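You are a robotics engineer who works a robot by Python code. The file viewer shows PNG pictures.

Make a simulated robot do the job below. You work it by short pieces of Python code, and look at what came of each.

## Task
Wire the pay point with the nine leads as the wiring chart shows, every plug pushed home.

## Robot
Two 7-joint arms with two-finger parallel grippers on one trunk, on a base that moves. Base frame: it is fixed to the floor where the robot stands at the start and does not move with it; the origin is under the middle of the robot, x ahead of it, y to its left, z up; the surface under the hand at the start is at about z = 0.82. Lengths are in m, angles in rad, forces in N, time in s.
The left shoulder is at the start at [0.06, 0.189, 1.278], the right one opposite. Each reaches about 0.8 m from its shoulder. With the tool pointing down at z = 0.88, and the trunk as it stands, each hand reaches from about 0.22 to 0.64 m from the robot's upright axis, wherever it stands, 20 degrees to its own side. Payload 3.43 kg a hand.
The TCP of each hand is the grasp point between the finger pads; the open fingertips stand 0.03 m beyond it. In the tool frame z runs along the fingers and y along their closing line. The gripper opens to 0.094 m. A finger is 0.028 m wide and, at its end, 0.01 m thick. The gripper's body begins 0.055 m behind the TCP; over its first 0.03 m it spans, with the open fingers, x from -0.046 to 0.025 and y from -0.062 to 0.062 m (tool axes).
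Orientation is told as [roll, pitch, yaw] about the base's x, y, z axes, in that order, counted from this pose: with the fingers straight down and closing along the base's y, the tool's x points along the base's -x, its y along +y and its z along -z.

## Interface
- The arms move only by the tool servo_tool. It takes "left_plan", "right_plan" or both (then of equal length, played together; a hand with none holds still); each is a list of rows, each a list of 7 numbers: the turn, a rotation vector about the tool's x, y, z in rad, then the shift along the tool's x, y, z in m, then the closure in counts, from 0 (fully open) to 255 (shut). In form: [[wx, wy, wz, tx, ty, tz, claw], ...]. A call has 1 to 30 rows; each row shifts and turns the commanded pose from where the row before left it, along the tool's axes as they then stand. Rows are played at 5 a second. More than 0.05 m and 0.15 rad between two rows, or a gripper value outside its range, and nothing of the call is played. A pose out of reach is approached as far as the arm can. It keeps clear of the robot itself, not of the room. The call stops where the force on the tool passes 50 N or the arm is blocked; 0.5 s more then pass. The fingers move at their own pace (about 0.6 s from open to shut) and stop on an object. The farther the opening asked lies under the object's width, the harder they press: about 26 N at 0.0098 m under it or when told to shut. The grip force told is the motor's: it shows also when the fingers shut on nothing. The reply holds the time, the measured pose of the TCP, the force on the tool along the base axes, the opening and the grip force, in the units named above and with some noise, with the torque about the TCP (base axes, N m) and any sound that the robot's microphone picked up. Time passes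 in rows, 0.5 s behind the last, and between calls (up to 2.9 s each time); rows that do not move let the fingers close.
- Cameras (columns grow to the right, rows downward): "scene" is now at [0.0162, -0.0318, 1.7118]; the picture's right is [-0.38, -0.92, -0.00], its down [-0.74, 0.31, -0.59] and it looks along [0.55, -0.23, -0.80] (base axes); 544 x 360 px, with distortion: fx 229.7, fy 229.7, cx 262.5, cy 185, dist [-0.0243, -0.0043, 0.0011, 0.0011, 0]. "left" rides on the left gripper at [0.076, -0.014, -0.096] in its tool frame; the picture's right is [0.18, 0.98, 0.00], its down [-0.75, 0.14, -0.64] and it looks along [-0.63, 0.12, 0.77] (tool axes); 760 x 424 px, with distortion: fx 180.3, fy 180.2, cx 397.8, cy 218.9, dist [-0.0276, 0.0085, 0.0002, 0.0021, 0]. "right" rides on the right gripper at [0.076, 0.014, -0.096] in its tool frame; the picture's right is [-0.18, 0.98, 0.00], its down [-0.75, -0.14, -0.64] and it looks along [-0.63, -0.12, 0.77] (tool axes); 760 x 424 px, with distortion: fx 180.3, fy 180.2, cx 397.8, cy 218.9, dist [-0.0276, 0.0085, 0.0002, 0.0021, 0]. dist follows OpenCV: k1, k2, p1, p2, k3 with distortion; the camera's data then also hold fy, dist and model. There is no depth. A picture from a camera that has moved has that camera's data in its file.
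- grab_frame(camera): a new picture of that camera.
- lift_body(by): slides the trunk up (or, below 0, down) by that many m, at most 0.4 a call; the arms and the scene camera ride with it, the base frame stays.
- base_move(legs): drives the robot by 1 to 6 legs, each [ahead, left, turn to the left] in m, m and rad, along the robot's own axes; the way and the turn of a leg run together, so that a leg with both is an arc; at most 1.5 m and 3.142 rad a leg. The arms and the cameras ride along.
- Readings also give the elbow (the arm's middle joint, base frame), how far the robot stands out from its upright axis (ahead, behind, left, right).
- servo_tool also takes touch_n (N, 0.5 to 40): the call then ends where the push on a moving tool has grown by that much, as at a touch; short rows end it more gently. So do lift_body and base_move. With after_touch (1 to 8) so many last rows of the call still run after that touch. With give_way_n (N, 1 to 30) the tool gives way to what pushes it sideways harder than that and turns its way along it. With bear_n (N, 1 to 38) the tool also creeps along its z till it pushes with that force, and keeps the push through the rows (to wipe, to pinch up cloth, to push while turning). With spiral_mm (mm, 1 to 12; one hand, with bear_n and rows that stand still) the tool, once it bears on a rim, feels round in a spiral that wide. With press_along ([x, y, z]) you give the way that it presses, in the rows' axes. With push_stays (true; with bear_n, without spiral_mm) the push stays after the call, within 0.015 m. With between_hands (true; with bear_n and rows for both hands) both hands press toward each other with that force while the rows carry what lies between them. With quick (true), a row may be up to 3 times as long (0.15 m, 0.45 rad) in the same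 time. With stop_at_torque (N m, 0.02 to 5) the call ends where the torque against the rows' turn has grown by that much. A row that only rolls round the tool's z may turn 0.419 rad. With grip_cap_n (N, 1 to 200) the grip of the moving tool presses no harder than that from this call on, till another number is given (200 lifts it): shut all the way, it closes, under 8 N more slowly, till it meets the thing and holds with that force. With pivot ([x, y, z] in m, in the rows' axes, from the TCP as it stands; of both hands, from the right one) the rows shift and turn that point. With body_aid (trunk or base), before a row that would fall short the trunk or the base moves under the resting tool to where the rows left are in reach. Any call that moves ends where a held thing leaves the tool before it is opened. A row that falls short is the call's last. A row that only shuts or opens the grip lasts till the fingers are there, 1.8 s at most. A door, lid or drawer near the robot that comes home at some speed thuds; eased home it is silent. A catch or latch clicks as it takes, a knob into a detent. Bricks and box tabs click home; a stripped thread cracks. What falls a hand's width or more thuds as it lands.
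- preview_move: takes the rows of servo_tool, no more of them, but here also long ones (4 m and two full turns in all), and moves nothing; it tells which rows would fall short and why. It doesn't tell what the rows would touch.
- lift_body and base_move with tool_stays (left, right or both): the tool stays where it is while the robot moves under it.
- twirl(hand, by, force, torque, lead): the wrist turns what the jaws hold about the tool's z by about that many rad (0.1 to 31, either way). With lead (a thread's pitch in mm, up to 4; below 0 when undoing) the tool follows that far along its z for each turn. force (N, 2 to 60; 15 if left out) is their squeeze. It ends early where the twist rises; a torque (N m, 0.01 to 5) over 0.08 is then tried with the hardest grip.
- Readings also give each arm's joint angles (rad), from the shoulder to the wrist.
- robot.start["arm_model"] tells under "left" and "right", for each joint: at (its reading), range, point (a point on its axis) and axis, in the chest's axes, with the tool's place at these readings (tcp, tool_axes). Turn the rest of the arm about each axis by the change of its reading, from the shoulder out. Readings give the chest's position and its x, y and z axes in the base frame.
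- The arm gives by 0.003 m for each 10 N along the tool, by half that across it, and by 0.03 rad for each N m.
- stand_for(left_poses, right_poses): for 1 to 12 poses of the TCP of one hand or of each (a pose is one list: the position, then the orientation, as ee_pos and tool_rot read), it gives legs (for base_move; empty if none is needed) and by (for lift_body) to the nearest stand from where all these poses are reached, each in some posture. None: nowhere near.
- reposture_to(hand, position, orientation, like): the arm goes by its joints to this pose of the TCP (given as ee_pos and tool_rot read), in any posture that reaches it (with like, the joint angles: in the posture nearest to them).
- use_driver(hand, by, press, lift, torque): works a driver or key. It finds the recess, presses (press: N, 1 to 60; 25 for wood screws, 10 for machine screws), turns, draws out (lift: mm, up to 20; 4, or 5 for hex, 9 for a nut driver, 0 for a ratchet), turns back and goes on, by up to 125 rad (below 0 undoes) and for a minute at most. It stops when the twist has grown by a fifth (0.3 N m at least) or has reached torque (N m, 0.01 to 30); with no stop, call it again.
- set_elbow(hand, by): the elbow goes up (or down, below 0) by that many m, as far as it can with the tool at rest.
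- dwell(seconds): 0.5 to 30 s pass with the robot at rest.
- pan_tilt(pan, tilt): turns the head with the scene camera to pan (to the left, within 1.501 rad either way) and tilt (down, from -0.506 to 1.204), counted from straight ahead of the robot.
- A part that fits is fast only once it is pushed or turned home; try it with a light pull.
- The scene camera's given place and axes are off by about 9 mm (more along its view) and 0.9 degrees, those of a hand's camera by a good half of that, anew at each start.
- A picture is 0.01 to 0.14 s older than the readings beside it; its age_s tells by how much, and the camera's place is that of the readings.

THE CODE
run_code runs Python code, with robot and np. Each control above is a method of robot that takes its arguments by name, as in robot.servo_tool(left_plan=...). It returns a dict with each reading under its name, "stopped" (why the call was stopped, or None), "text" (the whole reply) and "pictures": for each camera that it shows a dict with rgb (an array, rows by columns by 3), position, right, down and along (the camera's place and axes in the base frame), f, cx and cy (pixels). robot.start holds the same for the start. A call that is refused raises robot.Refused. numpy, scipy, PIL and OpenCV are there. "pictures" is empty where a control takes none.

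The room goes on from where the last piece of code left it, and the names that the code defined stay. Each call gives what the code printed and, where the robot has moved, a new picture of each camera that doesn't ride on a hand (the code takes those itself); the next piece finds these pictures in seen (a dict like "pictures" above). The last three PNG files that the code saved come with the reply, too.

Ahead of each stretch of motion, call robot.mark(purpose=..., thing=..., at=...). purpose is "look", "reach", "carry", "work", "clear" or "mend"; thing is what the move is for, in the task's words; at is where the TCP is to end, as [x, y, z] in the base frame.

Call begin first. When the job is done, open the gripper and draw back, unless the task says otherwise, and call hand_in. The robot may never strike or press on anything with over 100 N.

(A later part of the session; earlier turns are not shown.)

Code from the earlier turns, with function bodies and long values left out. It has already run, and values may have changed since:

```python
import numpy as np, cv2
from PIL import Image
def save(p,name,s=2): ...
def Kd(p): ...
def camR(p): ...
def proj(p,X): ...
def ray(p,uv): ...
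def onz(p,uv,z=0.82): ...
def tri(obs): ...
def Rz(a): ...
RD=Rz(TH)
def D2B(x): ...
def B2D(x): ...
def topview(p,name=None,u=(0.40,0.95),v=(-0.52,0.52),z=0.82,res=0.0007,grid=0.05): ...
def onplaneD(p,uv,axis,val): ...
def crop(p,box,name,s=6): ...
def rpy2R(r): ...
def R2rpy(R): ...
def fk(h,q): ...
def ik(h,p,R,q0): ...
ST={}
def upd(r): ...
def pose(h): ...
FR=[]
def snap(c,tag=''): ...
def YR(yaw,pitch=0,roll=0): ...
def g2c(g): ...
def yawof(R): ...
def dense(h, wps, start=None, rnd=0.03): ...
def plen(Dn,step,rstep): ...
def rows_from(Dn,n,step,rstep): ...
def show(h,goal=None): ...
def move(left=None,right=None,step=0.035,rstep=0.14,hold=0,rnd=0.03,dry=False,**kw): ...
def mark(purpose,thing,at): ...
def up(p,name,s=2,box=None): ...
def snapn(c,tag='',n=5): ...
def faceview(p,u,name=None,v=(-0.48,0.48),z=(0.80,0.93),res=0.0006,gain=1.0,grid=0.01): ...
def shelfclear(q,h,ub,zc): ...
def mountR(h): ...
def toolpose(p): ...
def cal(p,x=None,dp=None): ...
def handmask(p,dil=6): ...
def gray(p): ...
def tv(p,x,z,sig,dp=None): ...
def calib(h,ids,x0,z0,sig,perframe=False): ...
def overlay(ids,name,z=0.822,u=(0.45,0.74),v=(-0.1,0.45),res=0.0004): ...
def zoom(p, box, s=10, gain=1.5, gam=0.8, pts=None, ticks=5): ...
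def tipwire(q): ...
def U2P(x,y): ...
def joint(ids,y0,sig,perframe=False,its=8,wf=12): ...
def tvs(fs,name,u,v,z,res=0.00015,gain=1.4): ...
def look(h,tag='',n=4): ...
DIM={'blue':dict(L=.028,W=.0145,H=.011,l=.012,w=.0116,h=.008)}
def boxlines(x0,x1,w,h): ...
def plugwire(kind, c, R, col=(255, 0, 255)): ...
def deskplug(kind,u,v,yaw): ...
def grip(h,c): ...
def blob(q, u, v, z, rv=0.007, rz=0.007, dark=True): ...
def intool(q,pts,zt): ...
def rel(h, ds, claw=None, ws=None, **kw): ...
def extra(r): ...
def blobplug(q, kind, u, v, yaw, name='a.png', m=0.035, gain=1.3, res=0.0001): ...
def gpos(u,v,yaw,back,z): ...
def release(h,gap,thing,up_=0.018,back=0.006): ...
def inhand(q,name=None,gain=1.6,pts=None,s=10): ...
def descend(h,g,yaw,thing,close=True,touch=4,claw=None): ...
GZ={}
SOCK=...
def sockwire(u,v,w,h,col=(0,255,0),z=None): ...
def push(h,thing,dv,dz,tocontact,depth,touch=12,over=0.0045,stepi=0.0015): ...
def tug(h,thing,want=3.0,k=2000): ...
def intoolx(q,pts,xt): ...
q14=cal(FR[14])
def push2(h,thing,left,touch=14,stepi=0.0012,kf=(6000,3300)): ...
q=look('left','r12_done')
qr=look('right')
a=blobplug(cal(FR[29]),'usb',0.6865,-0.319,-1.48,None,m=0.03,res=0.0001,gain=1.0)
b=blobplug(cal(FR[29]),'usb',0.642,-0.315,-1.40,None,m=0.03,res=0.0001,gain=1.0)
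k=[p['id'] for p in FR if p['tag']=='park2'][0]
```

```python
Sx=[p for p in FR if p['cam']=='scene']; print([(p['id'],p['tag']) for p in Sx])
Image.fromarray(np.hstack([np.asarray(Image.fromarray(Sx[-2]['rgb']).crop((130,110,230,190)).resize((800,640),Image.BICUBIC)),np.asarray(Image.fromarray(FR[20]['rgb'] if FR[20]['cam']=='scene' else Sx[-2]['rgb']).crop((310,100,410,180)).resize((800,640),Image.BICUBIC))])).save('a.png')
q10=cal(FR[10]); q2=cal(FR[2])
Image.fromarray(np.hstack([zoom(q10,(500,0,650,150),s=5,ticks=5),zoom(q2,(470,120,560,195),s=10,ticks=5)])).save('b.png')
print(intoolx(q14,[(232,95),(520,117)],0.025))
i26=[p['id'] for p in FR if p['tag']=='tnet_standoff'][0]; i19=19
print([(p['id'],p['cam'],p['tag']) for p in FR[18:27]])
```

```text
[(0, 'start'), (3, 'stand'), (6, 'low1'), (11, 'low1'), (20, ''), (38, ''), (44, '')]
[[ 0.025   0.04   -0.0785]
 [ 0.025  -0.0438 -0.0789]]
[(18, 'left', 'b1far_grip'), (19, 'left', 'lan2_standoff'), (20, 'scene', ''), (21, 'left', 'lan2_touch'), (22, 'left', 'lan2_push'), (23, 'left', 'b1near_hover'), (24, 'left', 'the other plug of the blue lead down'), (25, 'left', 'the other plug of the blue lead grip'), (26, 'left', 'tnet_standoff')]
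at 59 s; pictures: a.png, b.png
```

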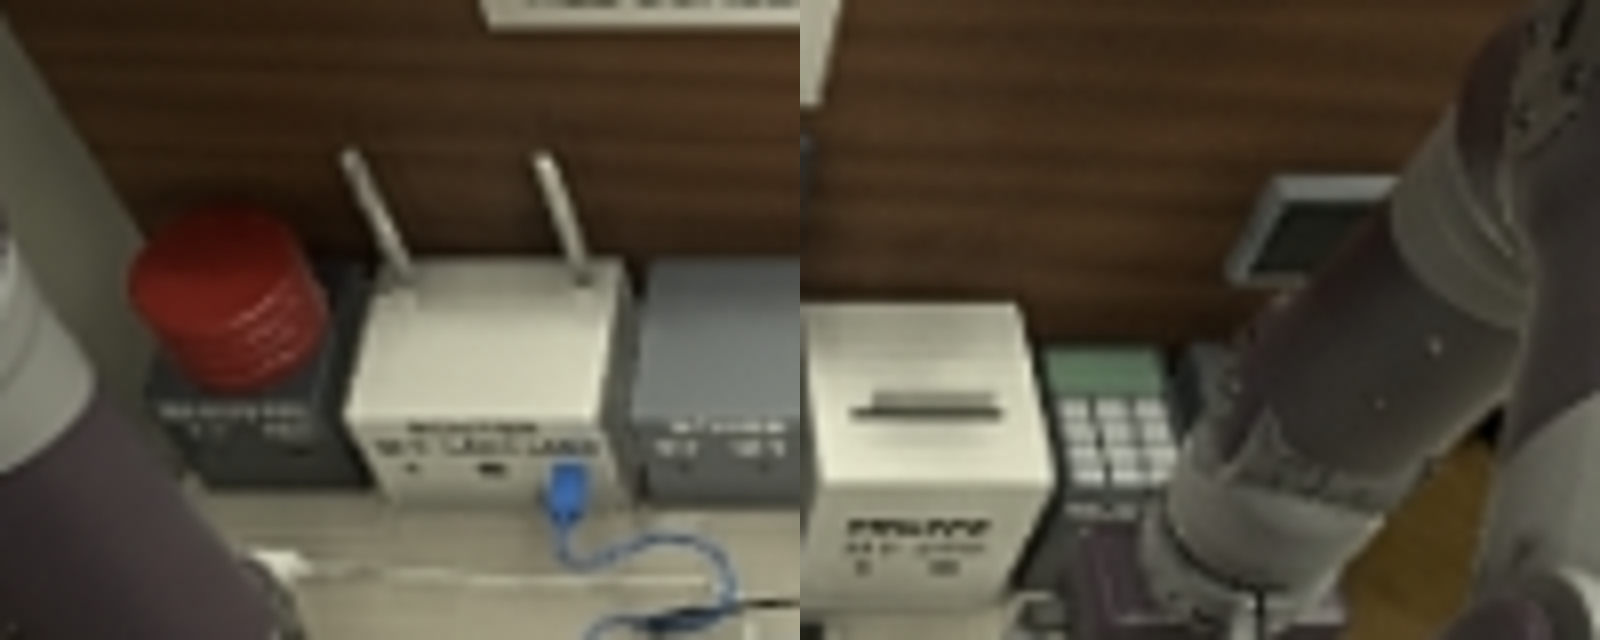

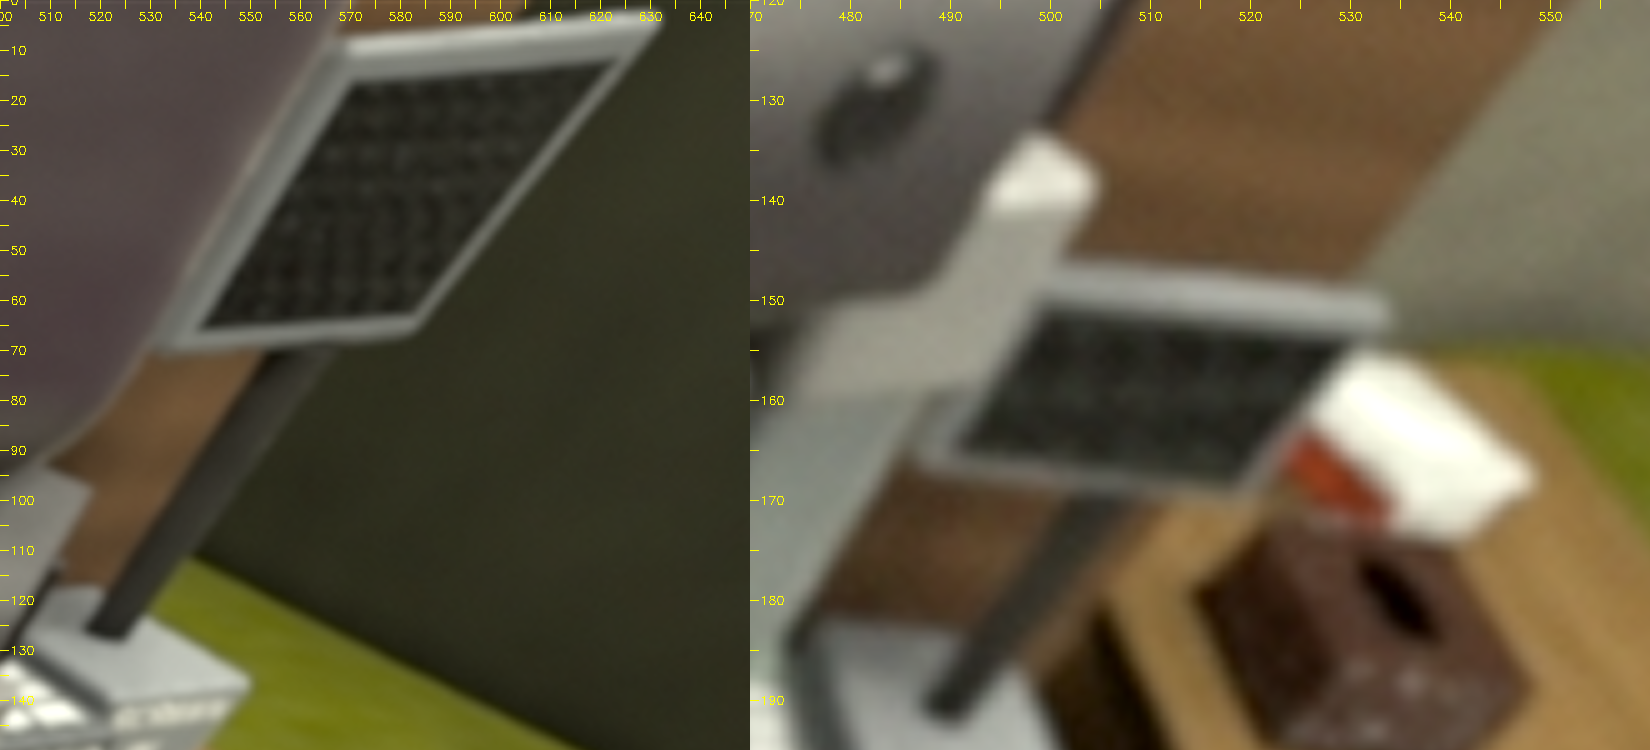

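```python
for a,b in(((539.5,65.5),(490.5,165)),((583,63),(518.5,168)),((624,12),(530.5,154.5)),((522,127.5),(489.5,191.5))):
    X,e=tri([(q10,U2P(*a)),(q2,U2P(*b))]); print('screen',B2D(X),e)
Sc=FR[38]
print('stack base front on z=.903',B2D(onz(Sc,[[130+250/8,110+392/8]],0.903)),'box top front',B2D(onz(Sc,[[130+250/8,110+398/8]],0.903)))
q19=cal(FR[19]); q22=cal(FR[22])
print(B2D(onz(q19,[U2P(215,121),U2P(197,113),U2P(175,121),U2P(220,128)],0.903)), B2D(onz(q22,[U2P(205,137),U2P(178,129),U2P(152,136),U2P(235,147)],0.903)))
print('stack top',onplaneD(q19,[U2P(162,57),U2P(195,62)],0,0.765),onplaneD(q22,[U2P(130,68),U2P(190,74)],0,0.765))
X,e=tri([(cal(FR[9]),U2P(1086/2,283/2)),(cal(FR[12]),U2P(1200/2,138/2))]); print('till screen corner',B2D(X),e)
def leanpose(u,v,yaw,back,ztip,pitch=0,roll=0):
    R=YR(yaw,pitch,roll); tip=gpos(u,v,yaw,back,ztip); return tip-R[:,2]*0.03,R
```

```text
screen [ 0.7812 -0.3742  1.0015] [array([0. , 0.1]), array([-0., -0.])]
screen [ 0.7793 -0.4446  1.002 ] [array([0.3, 1. ]), array([-0.1, -0.5])]
screen [ 0.7762 -0.443   1.048 ] [array([-0.1, -0.3]), array([0. , 0.1])]
screen [ 0.7814 -0.4191  0.9063] [array([0.1, 0.4]), array([-0. , -0.2])]
stack base front on z=.903 [[0.7437 0.393  0.903 ]] box top front [[0.7401 0.3922 0.903 ]]
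[[0.7546 0.4065 0.903 ]
 [0.7671 0.4384 0.903 ]
 [0.7471 0.4461 0.903 ]
 [0.7429 0.3917 0.903 ]] [[0.7539 0.395  0.903 ]
 [0.7619 0.4314 0.903 ]
 [0.7464 0.4441 0.903 ]
 [0.7444 0.3577 0.903 ]]
stack top [[0.765  0.4321 0.9504]
 [0.765  0.4019 0.9484]] [[0.765  0.4336 0.9497]
 [0.765  0.3823 0.9489]]
till screen corner [0.7857 0.0219 0.9409] [array([1.7, 0.5]), array([-2.7, -0.2])]
at 59 s; pictures: none, as the robot has not moved
```

```python
w=release('left',0.019,'black plug in ROUTER 12 V')
gW,RW=leanpose(0.688,-0.319,-1.70,0.0055,0.8225,0.05,0.03)
WL=w+[([0.69,0.29,0.925],YR(-0.1),None),([0.66,0.08,0.93],YR(-0.6),g2c(0.017))]
WR=[([0.665,-0.345,0.925],YR(-1.3,0.03,0.02),g2c(0.028)),(gW+[0,0,0.055],RW,None),(gW+[0,0,0.035],RW,None)]
pose('right'); look('right')
mark('reach','the far plug of the white lead',gW)
r=move(WL,WR,step=0.03,rnd=0.02)
qr=look('right','wfar_hover'); show('right'); q=look('left','mid')
blobplug(qr,'usb',0.688,-0.319,-1.53,'a.png',gain=1.1); up(qr,'b.png'); up(q,'c.png')
```

```text
left: p=[0.6598 0.0804 0.9312] rpy=[ 0.     0.007 -0.601] F=[-0.1  0.4 -0.2] M=[ 0.   -0.01  0.01] gap=0.0177 gf=0.0 err_mm=[-0.2  0.4  1.2]
right: p=[ 0.6889 -0.3135  0.8868] rpy=[ 0.034  0.051 -1.698] F=[0.1 0.  0. ] M=[ 0.   -0.01  0.01] gap=0.0281 gf=0.1 err_mm=[ 1.3  1.4 -0.6]
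right: p=[ 0.6886 -0.3134  0.888 ] rpy=[ 0.0324  0.0513 -1.6987] F=[0.1 0.  0. ] M=[ 0.   -0.01  0.01] gap=0.0281 gf=0.1
at 63 s; pictures: scene, a.png, b.png, c.png
```

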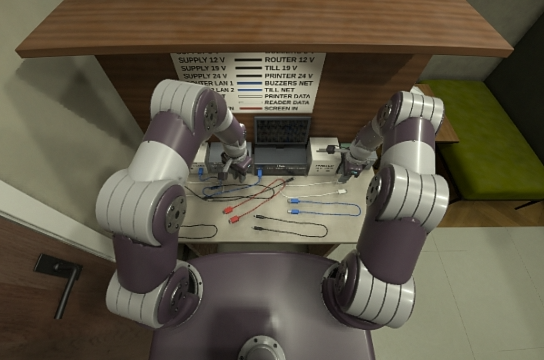

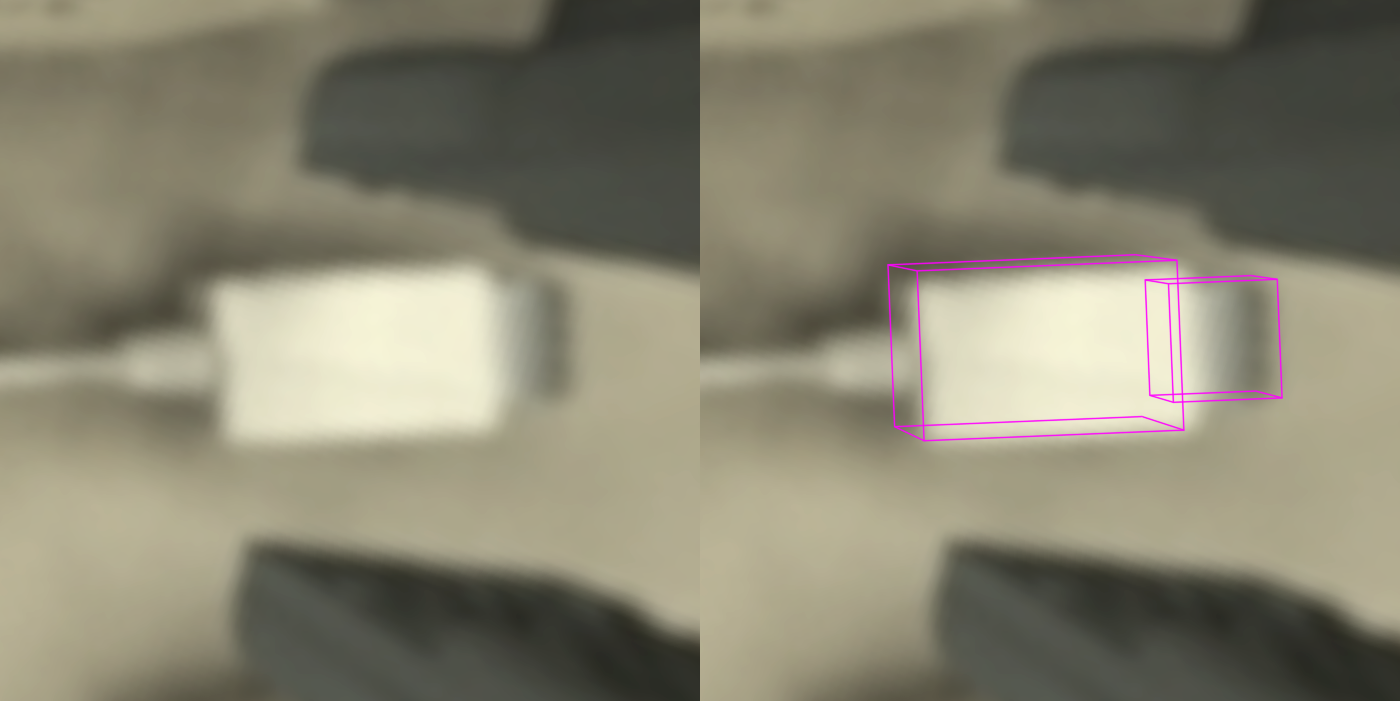

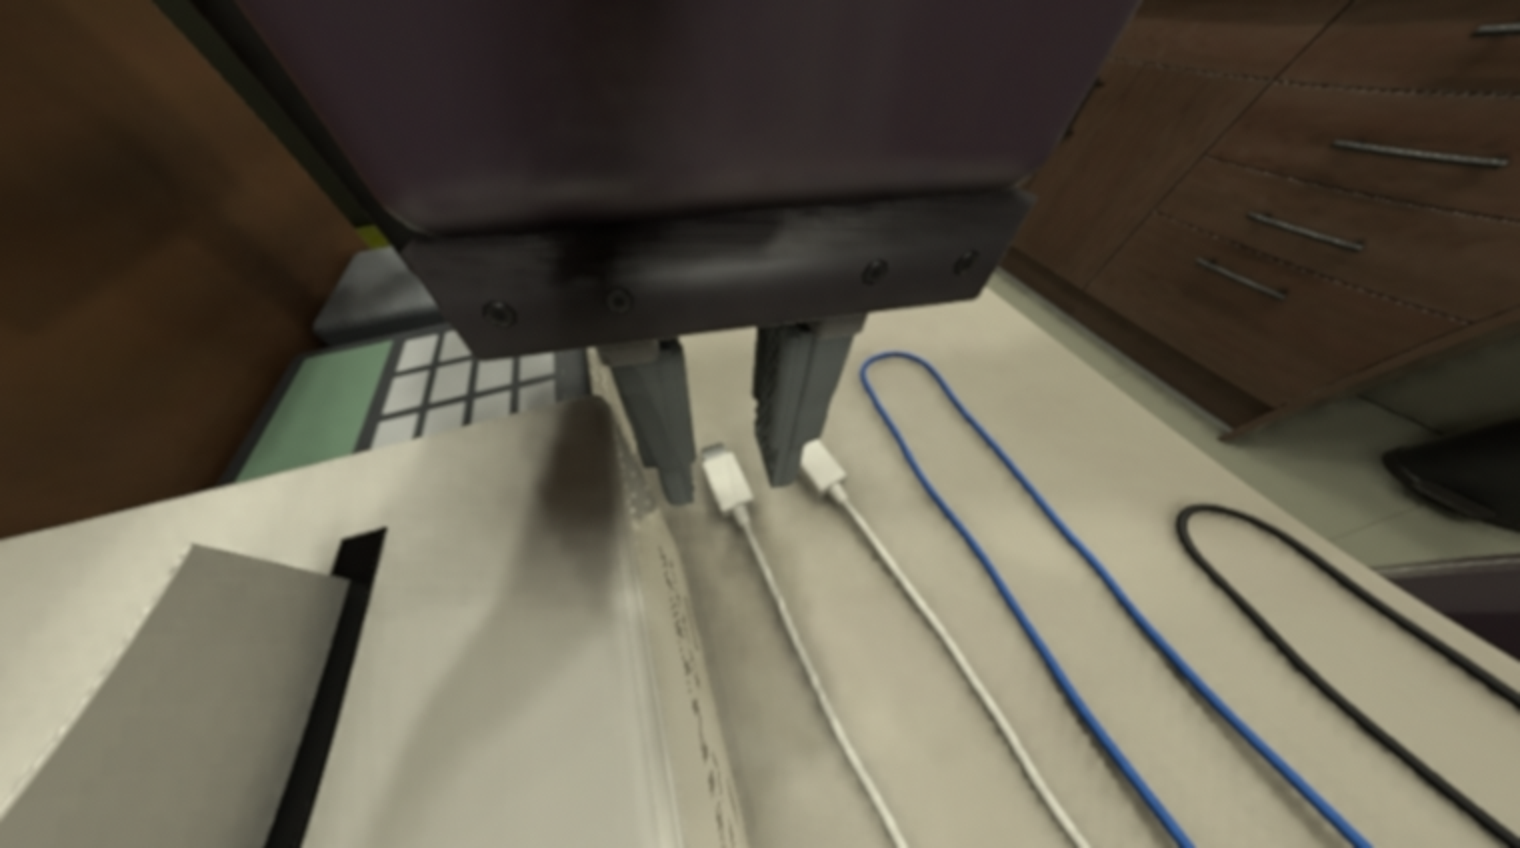

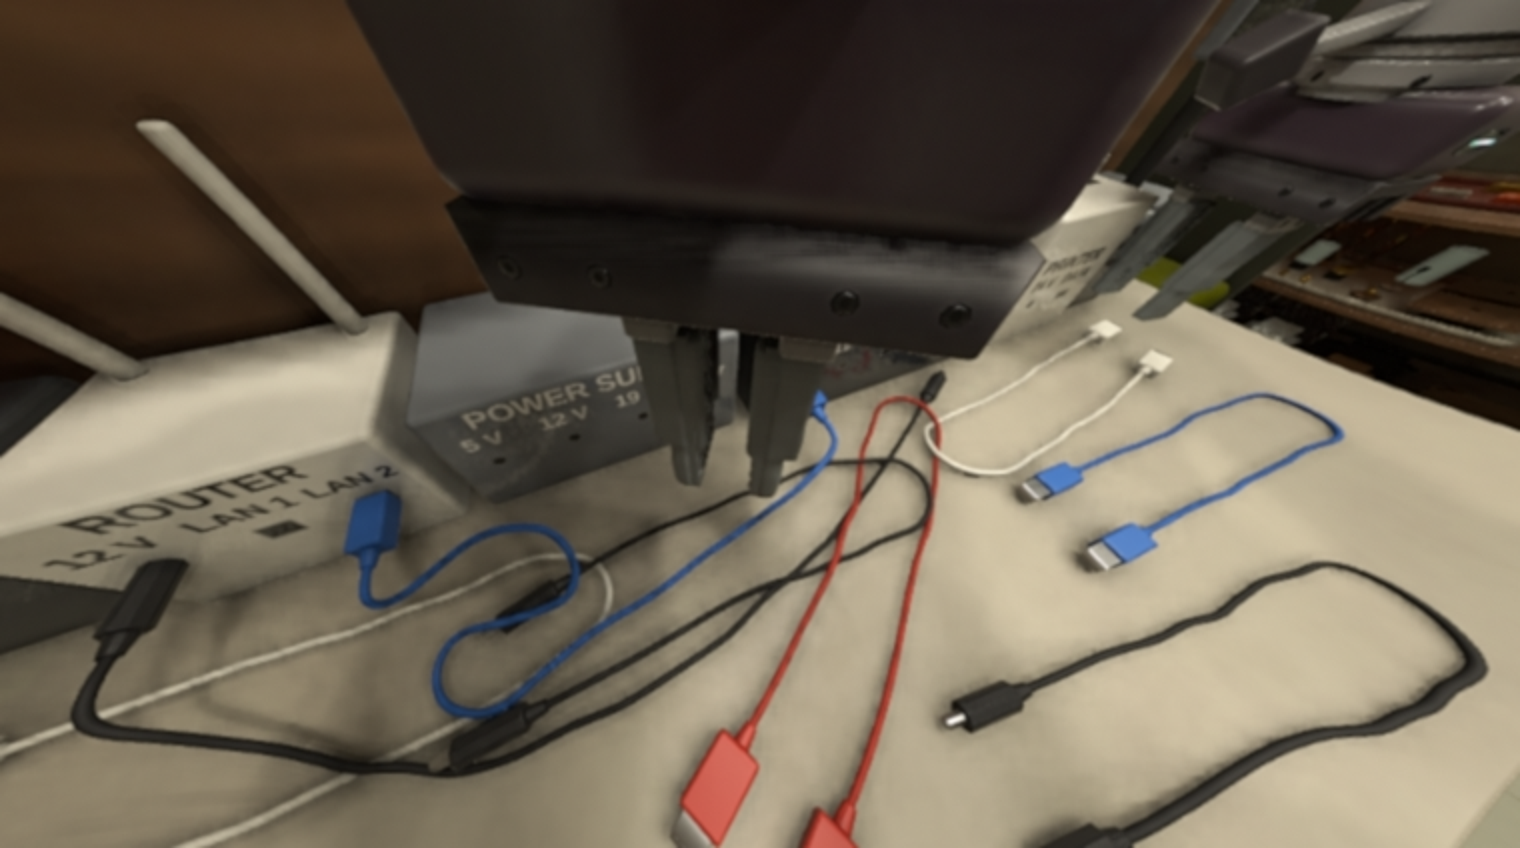

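```python
DIM['usb']=dict(L=.027,W=.0165,H=.008,l=.010,w=.012,h=.0045)
def descend(h,g,R,thing,touch=2.5,claw=None,tol=0.0025,close=True):
    p,_=pose(h); mark('reach',thing,g)
    mid=np.r_[g[:2],g[2]+0.6*(p[2]-g[2])]
    r=move(**{h:[(mid,R,claw),(g,None,None)]},step=0.007,rnd=0.004,touch_n=touch)
    e1=pose(h)[0]; q0=look(h,thing+' down'); show(h); z=(e1[2]+B2D(q0['T'])[2])/2
    if close and (not r['stopped'] or z<g[2]+tol):
        grip(h,255); e2=pose(h)[0]; q1=look(h,thing+' grip'); show(h)
        GZ[h]=np.mean([e1[2],e2[2],B2D(q0['T'])[2],B2D(q1['T'])[2]]); print('grasp z',GZ[h],'goal',g[2])
        return q0,q1
    print('NOT CLOSED, z',z); return q0,q0
gW,RW=leanpose(0.6875,-0.320,-1.70,0.006,0.8230,0.05,0.03)
q0,q1=descend('right',gW,RW,'the far plug of the white lead')
Image.fromarray(np.hstack([inhand(q0,gain=1.2),inhand(q1,gain=1.2)])).save('a.png'); up(q1,'b.png')
```

```text
right: p=[ 0.6868 -0.3171  0.8515] rpy=[ 0.031  0.051 -1.698] F=[ 0.3 -0.4 -0.3] M=[ 0.03  0.   -0.02] gap=0.0281 gf=0.1 err_mm=[-0.4 -1.7 -1.4]
right: p=[ 0.6887 -0.3164  0.8524] rpy=[ 0.031   0.0513 -1.699 ] F=[ 0.3 -0.4 -0.3] M=[ 0.03  0.   -0.02] gap=0.0281 gf=0.1
right: p=[ 0.6875 -0.3178  0.8521] rpy=[ 0.023  0.051 -1.698] F=[0.2 0.2 0.6] M=[0.02 0.01 0.02] gap=0.0163 gf=26.0
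right: p=[ 0.6872 -0.3158  0.8528] rpy=[ 0.0227  0.0497 -1.6997] F=[0.2 0.2 0.6] M=[0.02 0.01 0.02] gap=0.0163 gf=26.0
grasp z 0.8522228354108492 goal 0.8529490256945379
at 66 s; pictures: scene, a.png, b.png
```

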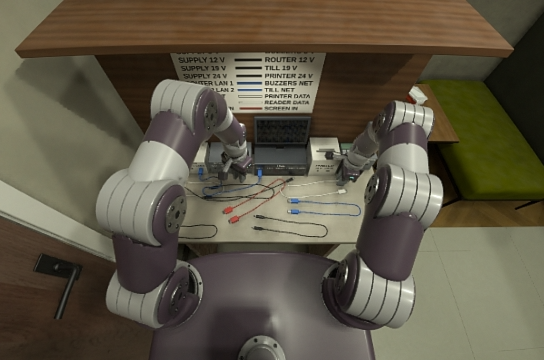

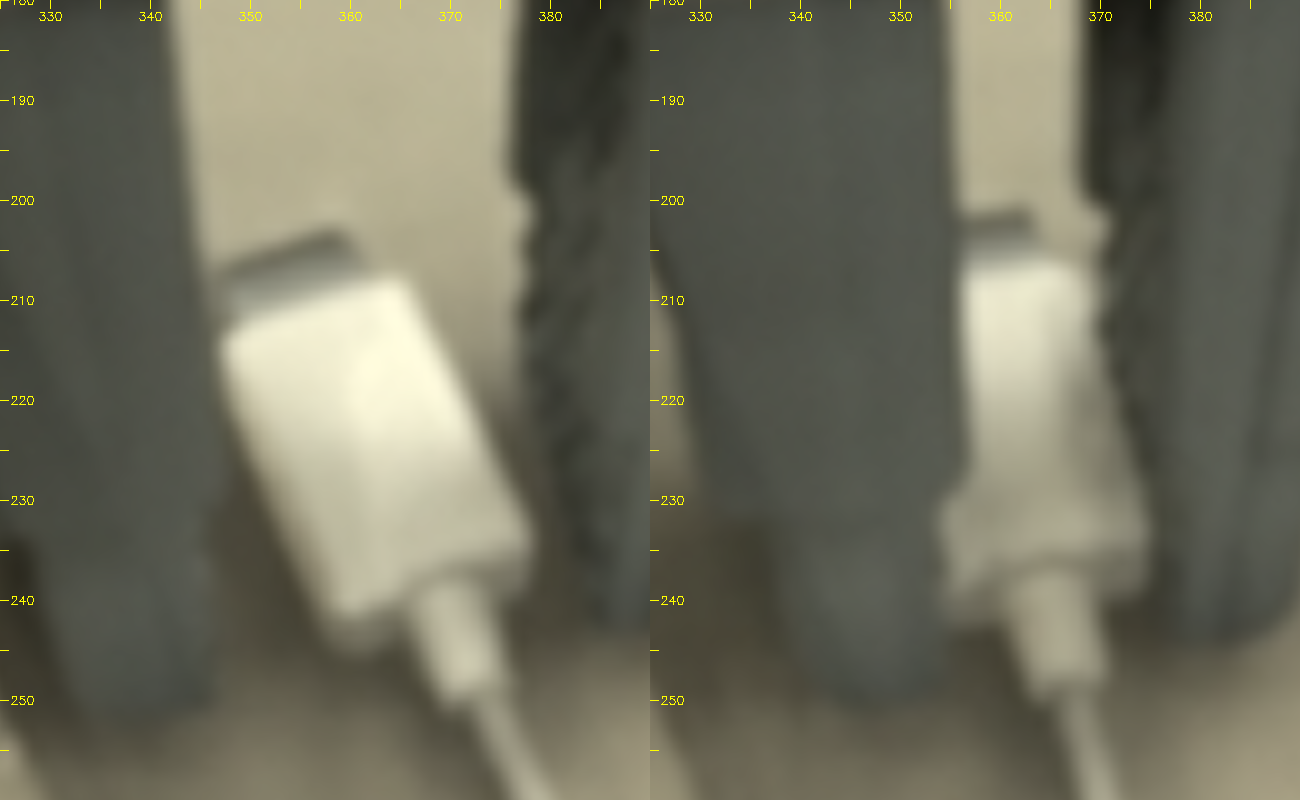

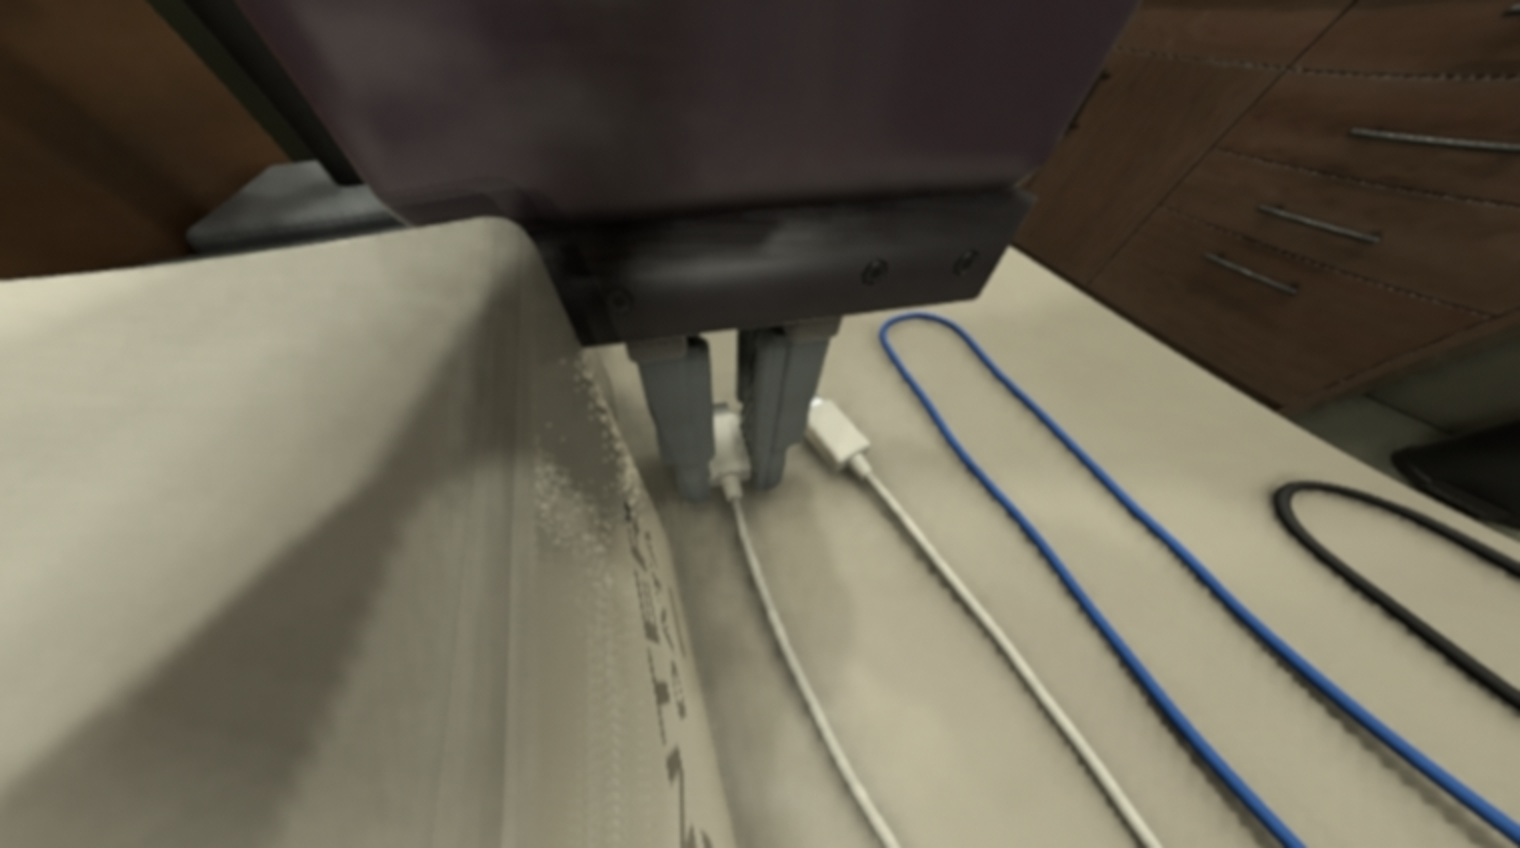

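```python
def ahead(q,px,z):
    X=B2D(onz(q,[U2P(*a) for a in px],z)); T=B2D(q['T']); y=yawof(RD.T@q['R'])
    return (X-T)@Rz(y)
print(ahead(q1,[(358,201.2),(363.3,200.5)],0.8263),ahead(q1,[(360,206.3),(360,237),(374.5,233),(354,235)],0.828))
SOCK.update({'reader':(0.726,-0.3447),'screen':(0.7445,-0.420),'p24':(0.716,-0.223),'pdata':(0.716,-0.263)})
p,R=pose('right'); RI=YR(0,0.05); T=np.array([0.690,-0.3447,0.8887])
mark('carry','white lead to READER DATA',T)
r=move(right=[(p+[-0.008,-0.003,0.045],R,255),([0.655,-0.335,0.90],YR(-0.7,0.05),255),([0.665,-0.3447,0.8887],RI,255),(T,RI,255)],step=0.025,rnd=0.015)
qr=look('right','reader_standoff'); show('right')
up(qr,'a.png'); Image.fromarray(np.hstack([inhand(qr,gain=1.8),inhand(qr,gain=1.8,pts=sockwire(*SOCK['reader'],0.013,0.0055))])).save('b.png')
faceview(qr,0.726,'c.png',v=(-0.46,-0.18),z=(0.81,0.91),res=0.0002,gain=1.6)
```

```text
[[ 0.028  -0.0009 -0.0265]
 [ 0.0278 -0.0057 -0.0265]] [[ 0.0208 -0.0014 -0.0248]
 [-0.0081  0.0039 -0.0248]
 [-0.0069 -0.0077 -0.0248]
 [-0.0055  0.0082 -0.0248]]
right: p=[ 0.6905 -0.3467  0.8888] rpy=[-0.001  0.047  0.002] F=[ 0.1  0.2 -0.3] M=[-0.   -0.02  0.  ] gap=0.0163 gf=26.0 err_mm=[ 0.5 -2.   0.1]
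right: p=[ 0.6887 -0.3456  0.8885] rpy=[-0.0004  0.0466  0.0046] F=[ 0.1  0.2 -0.3] M=[-0.   -0.02  0.  ] gap=0.0163 gf=26.0
at 69 s; pictures: scene, a.png, b.png, c.png
```

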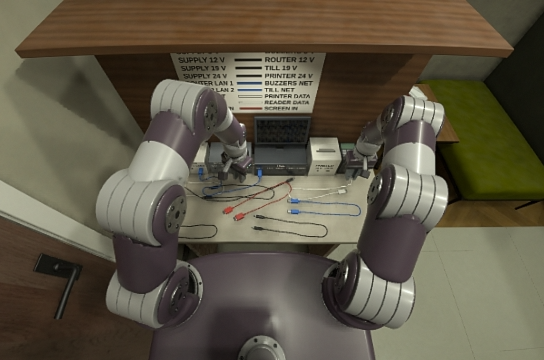

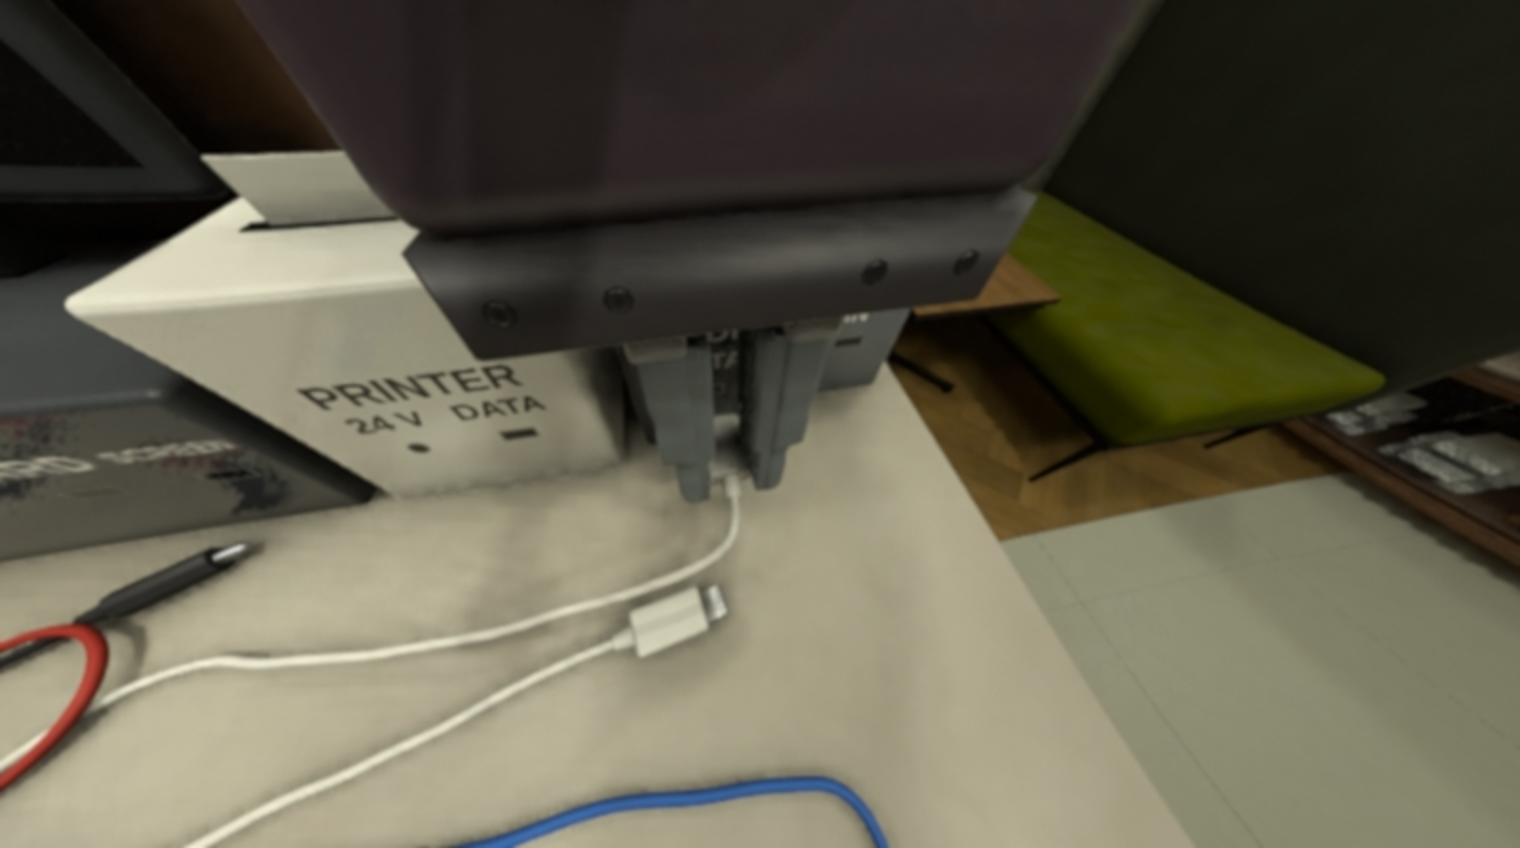

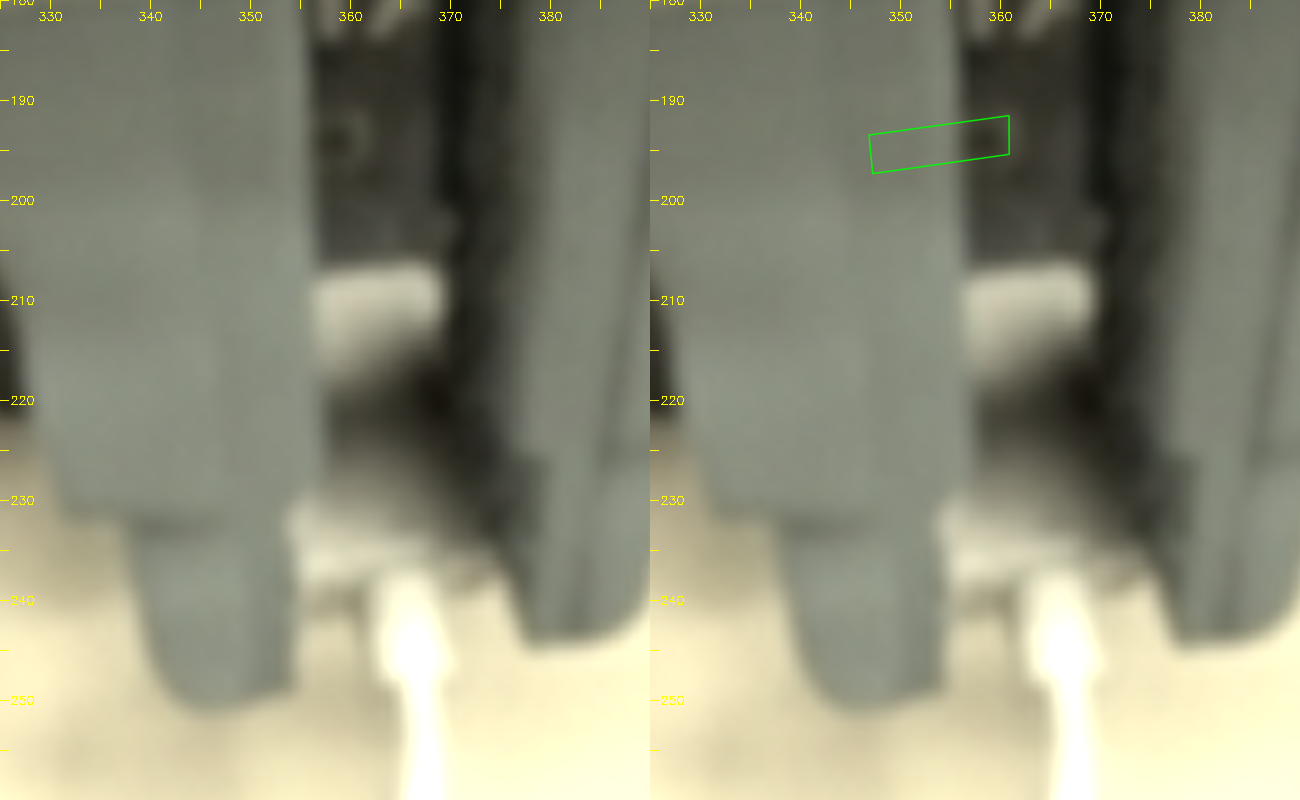

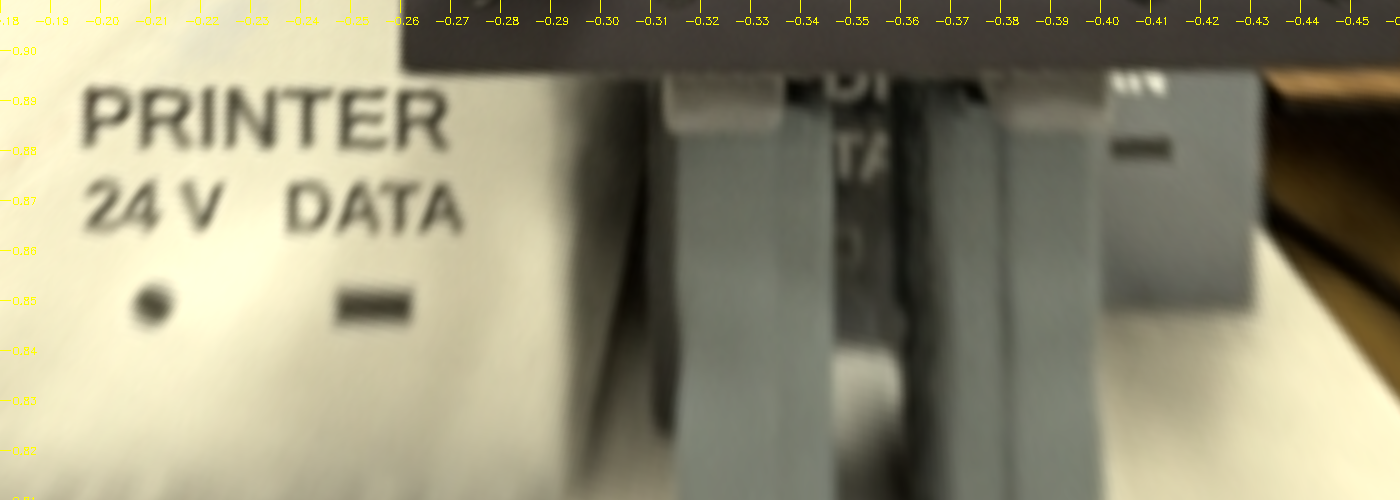

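```python
qr=push('right','white plug into READER DATA',0.0007,0.0003,0.0085,0.008,touch=13,over=0.007)
inhand(qr,'a.png',gain=2.0)
```

```text
>> None | heard: snap
right: p=[ 0.7098 -0.3454  0.8885] rpy=[0.001 0.059 0.001] F=[-9.6  0.6  3.1] M=[-0.01  0.27 -0.03] gap=0.0163 gf=26.0
went [21.2  0.1  0. ] of 16.5
right: p=[ 0.7101 -0.3454  0.8893] rpy=[0.0025 0.0574 0.0019] F=[-9.6  0.6  3.1] M=[-0.01  0.27 -0.03] gap=0.0163 gf=26.0
at 73 s; pictures: scene, a.png
```

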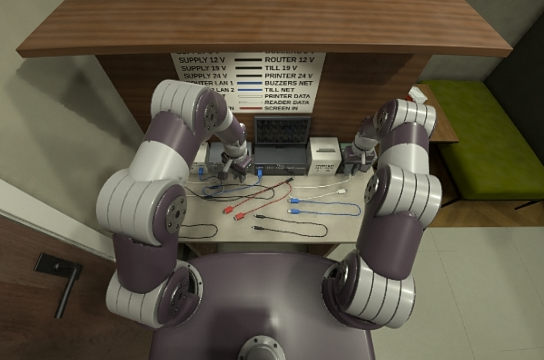

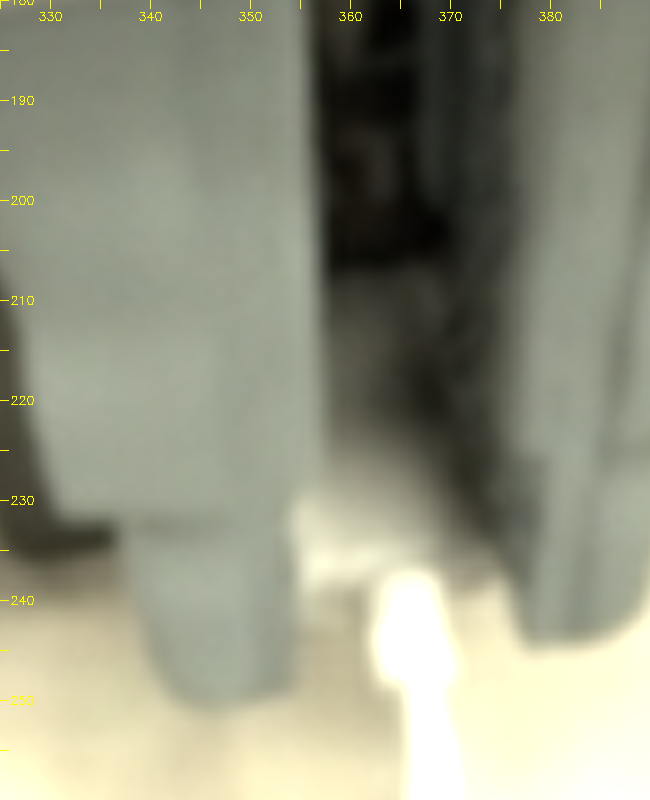

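```python
tug('right','white plug in READER DATA',want=2.0)
qr=look('right','reader_done'); show('right')
blobplug(qr,'black',0.696,-0.113,-1.05,'a.png',m=0.05,res=0.00014); blobplug(look('left'),'black',0.696,-0.113,-1.05,'b.png',m=0.05,res=0.00014)
```

```text
right: p=[ 0.7094 -0.3455  0.8882] rpy=[-0.001  0.046  0.001] F=[1.4 2.4 0.3] M=[ 0.08 -0.    0.  ] gap=0.0163 gf=25.9
right: p=[ 0.708  -0.3442  0.8877] rpy=[-0.0009  0.0453  0.0015] F=[1.4 2.4 0.3] M=[ 0.08 -0.    0.  ] gap=0.0163 gf=25.9
at 74 s; pictures: scene, a.png, b.png
```

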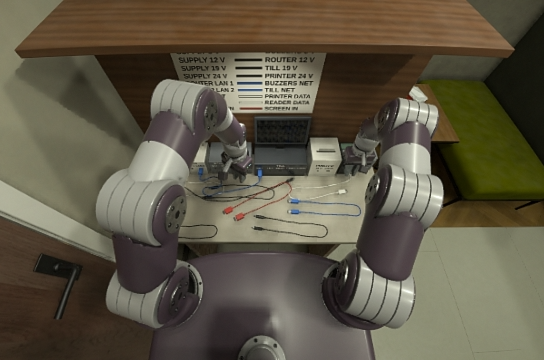

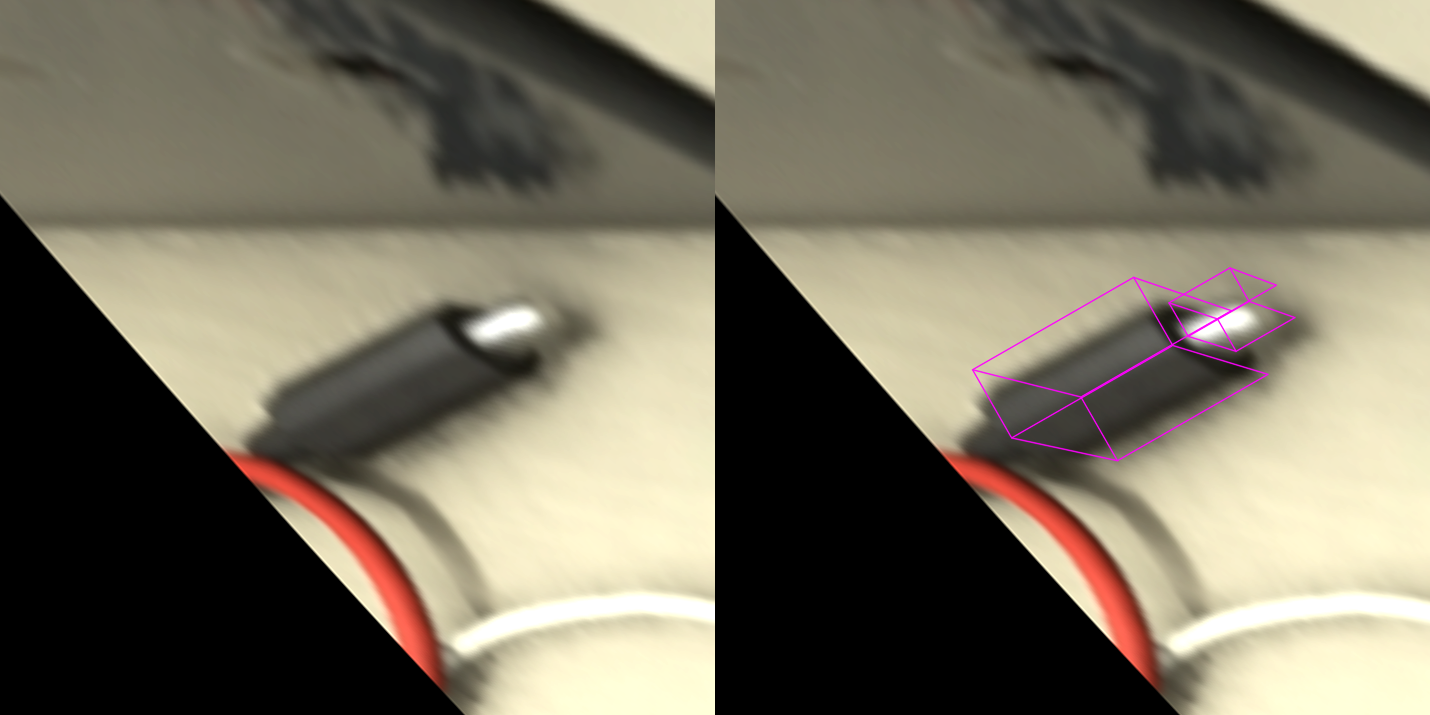

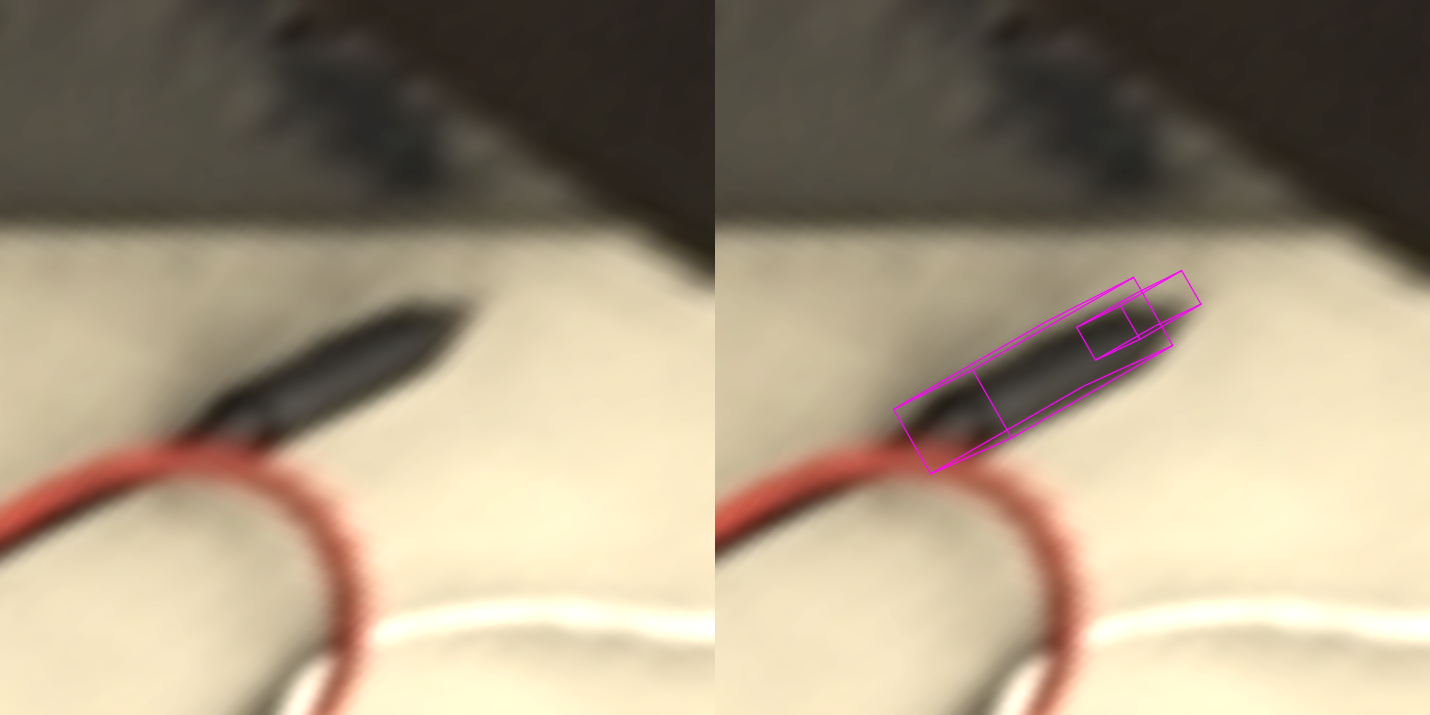

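```python
w=release('right',0.025,'white plug in READER DATA')
WR=w+[([0.67,-0.355,0.925],YR(-0.3),None),([0.635,-0.36,0.925],YR(-0.6),None)]
def tippose(tip,yaw,pitch=0,roll=0):
    R=YR(yaw,pitch,roll); return np.array(tip)-R[:,2]*0.03,R
yw=-1.05; hv=np.array([np.cos(yw),np.sin(yw),0]); nv=np.array([np.sin(yw),-np.cos(yw),0])
c=np.array([0.695,-0.1135,0])
gH,RH=tippose(c+0.004*nv+[0,0,0.842],yw,0,0.175)
WL=[([0.665,-0.06,0.93],YR(-0.95,0,0.12),g2c(0.016)),(gH+0.004*nv+[0,0,0.04],RH,None),(gH,RH,None)]
look('left')
mark('reach','the other plug of the black lead by the till',gH)
r=move(WL,WR,step=0.022,rnd=0.02)
q=look('left','k2far_hover'); show('left'); qr=look('right','wait')
blobplug(q,'black',0.695,-0.1135,-1.05,'a.png',gain=1.6); up(q,'b.png'); up(qr,'c.png')
```

```text
left: p=[ 0.6891 -0.1181  0.8718] rpy=[ 0.176 -0.002 -1.041] F=[0.5 0.6 0.5] M=[ 0.01 -0.03  0.  ] gap=0.0167 gf=0.0 err_mm=[2.1 0.  0.3]
right: p=[ 0.6352 -0.362   0.9254] rpy=[-0.003 -0.001 -0.602] F=[ 0.3 -0.5  0.1] M=[-0.04  0.    0.01] gap=0.0249 gf=0.1 err_mm=[ 0.2 -2.   0.4]
left: p=[ 0.6876 -0.1183  0.873 ] rpy=[ 0.1766 -0.0038 -1.0428] F=[0.5 0.6 0.5] M=[ 0.01 -0.03  0.  ] gap=0.0167 gf=0.0
at 78 s; pictures: scene, a.png, b.png, c.png
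```

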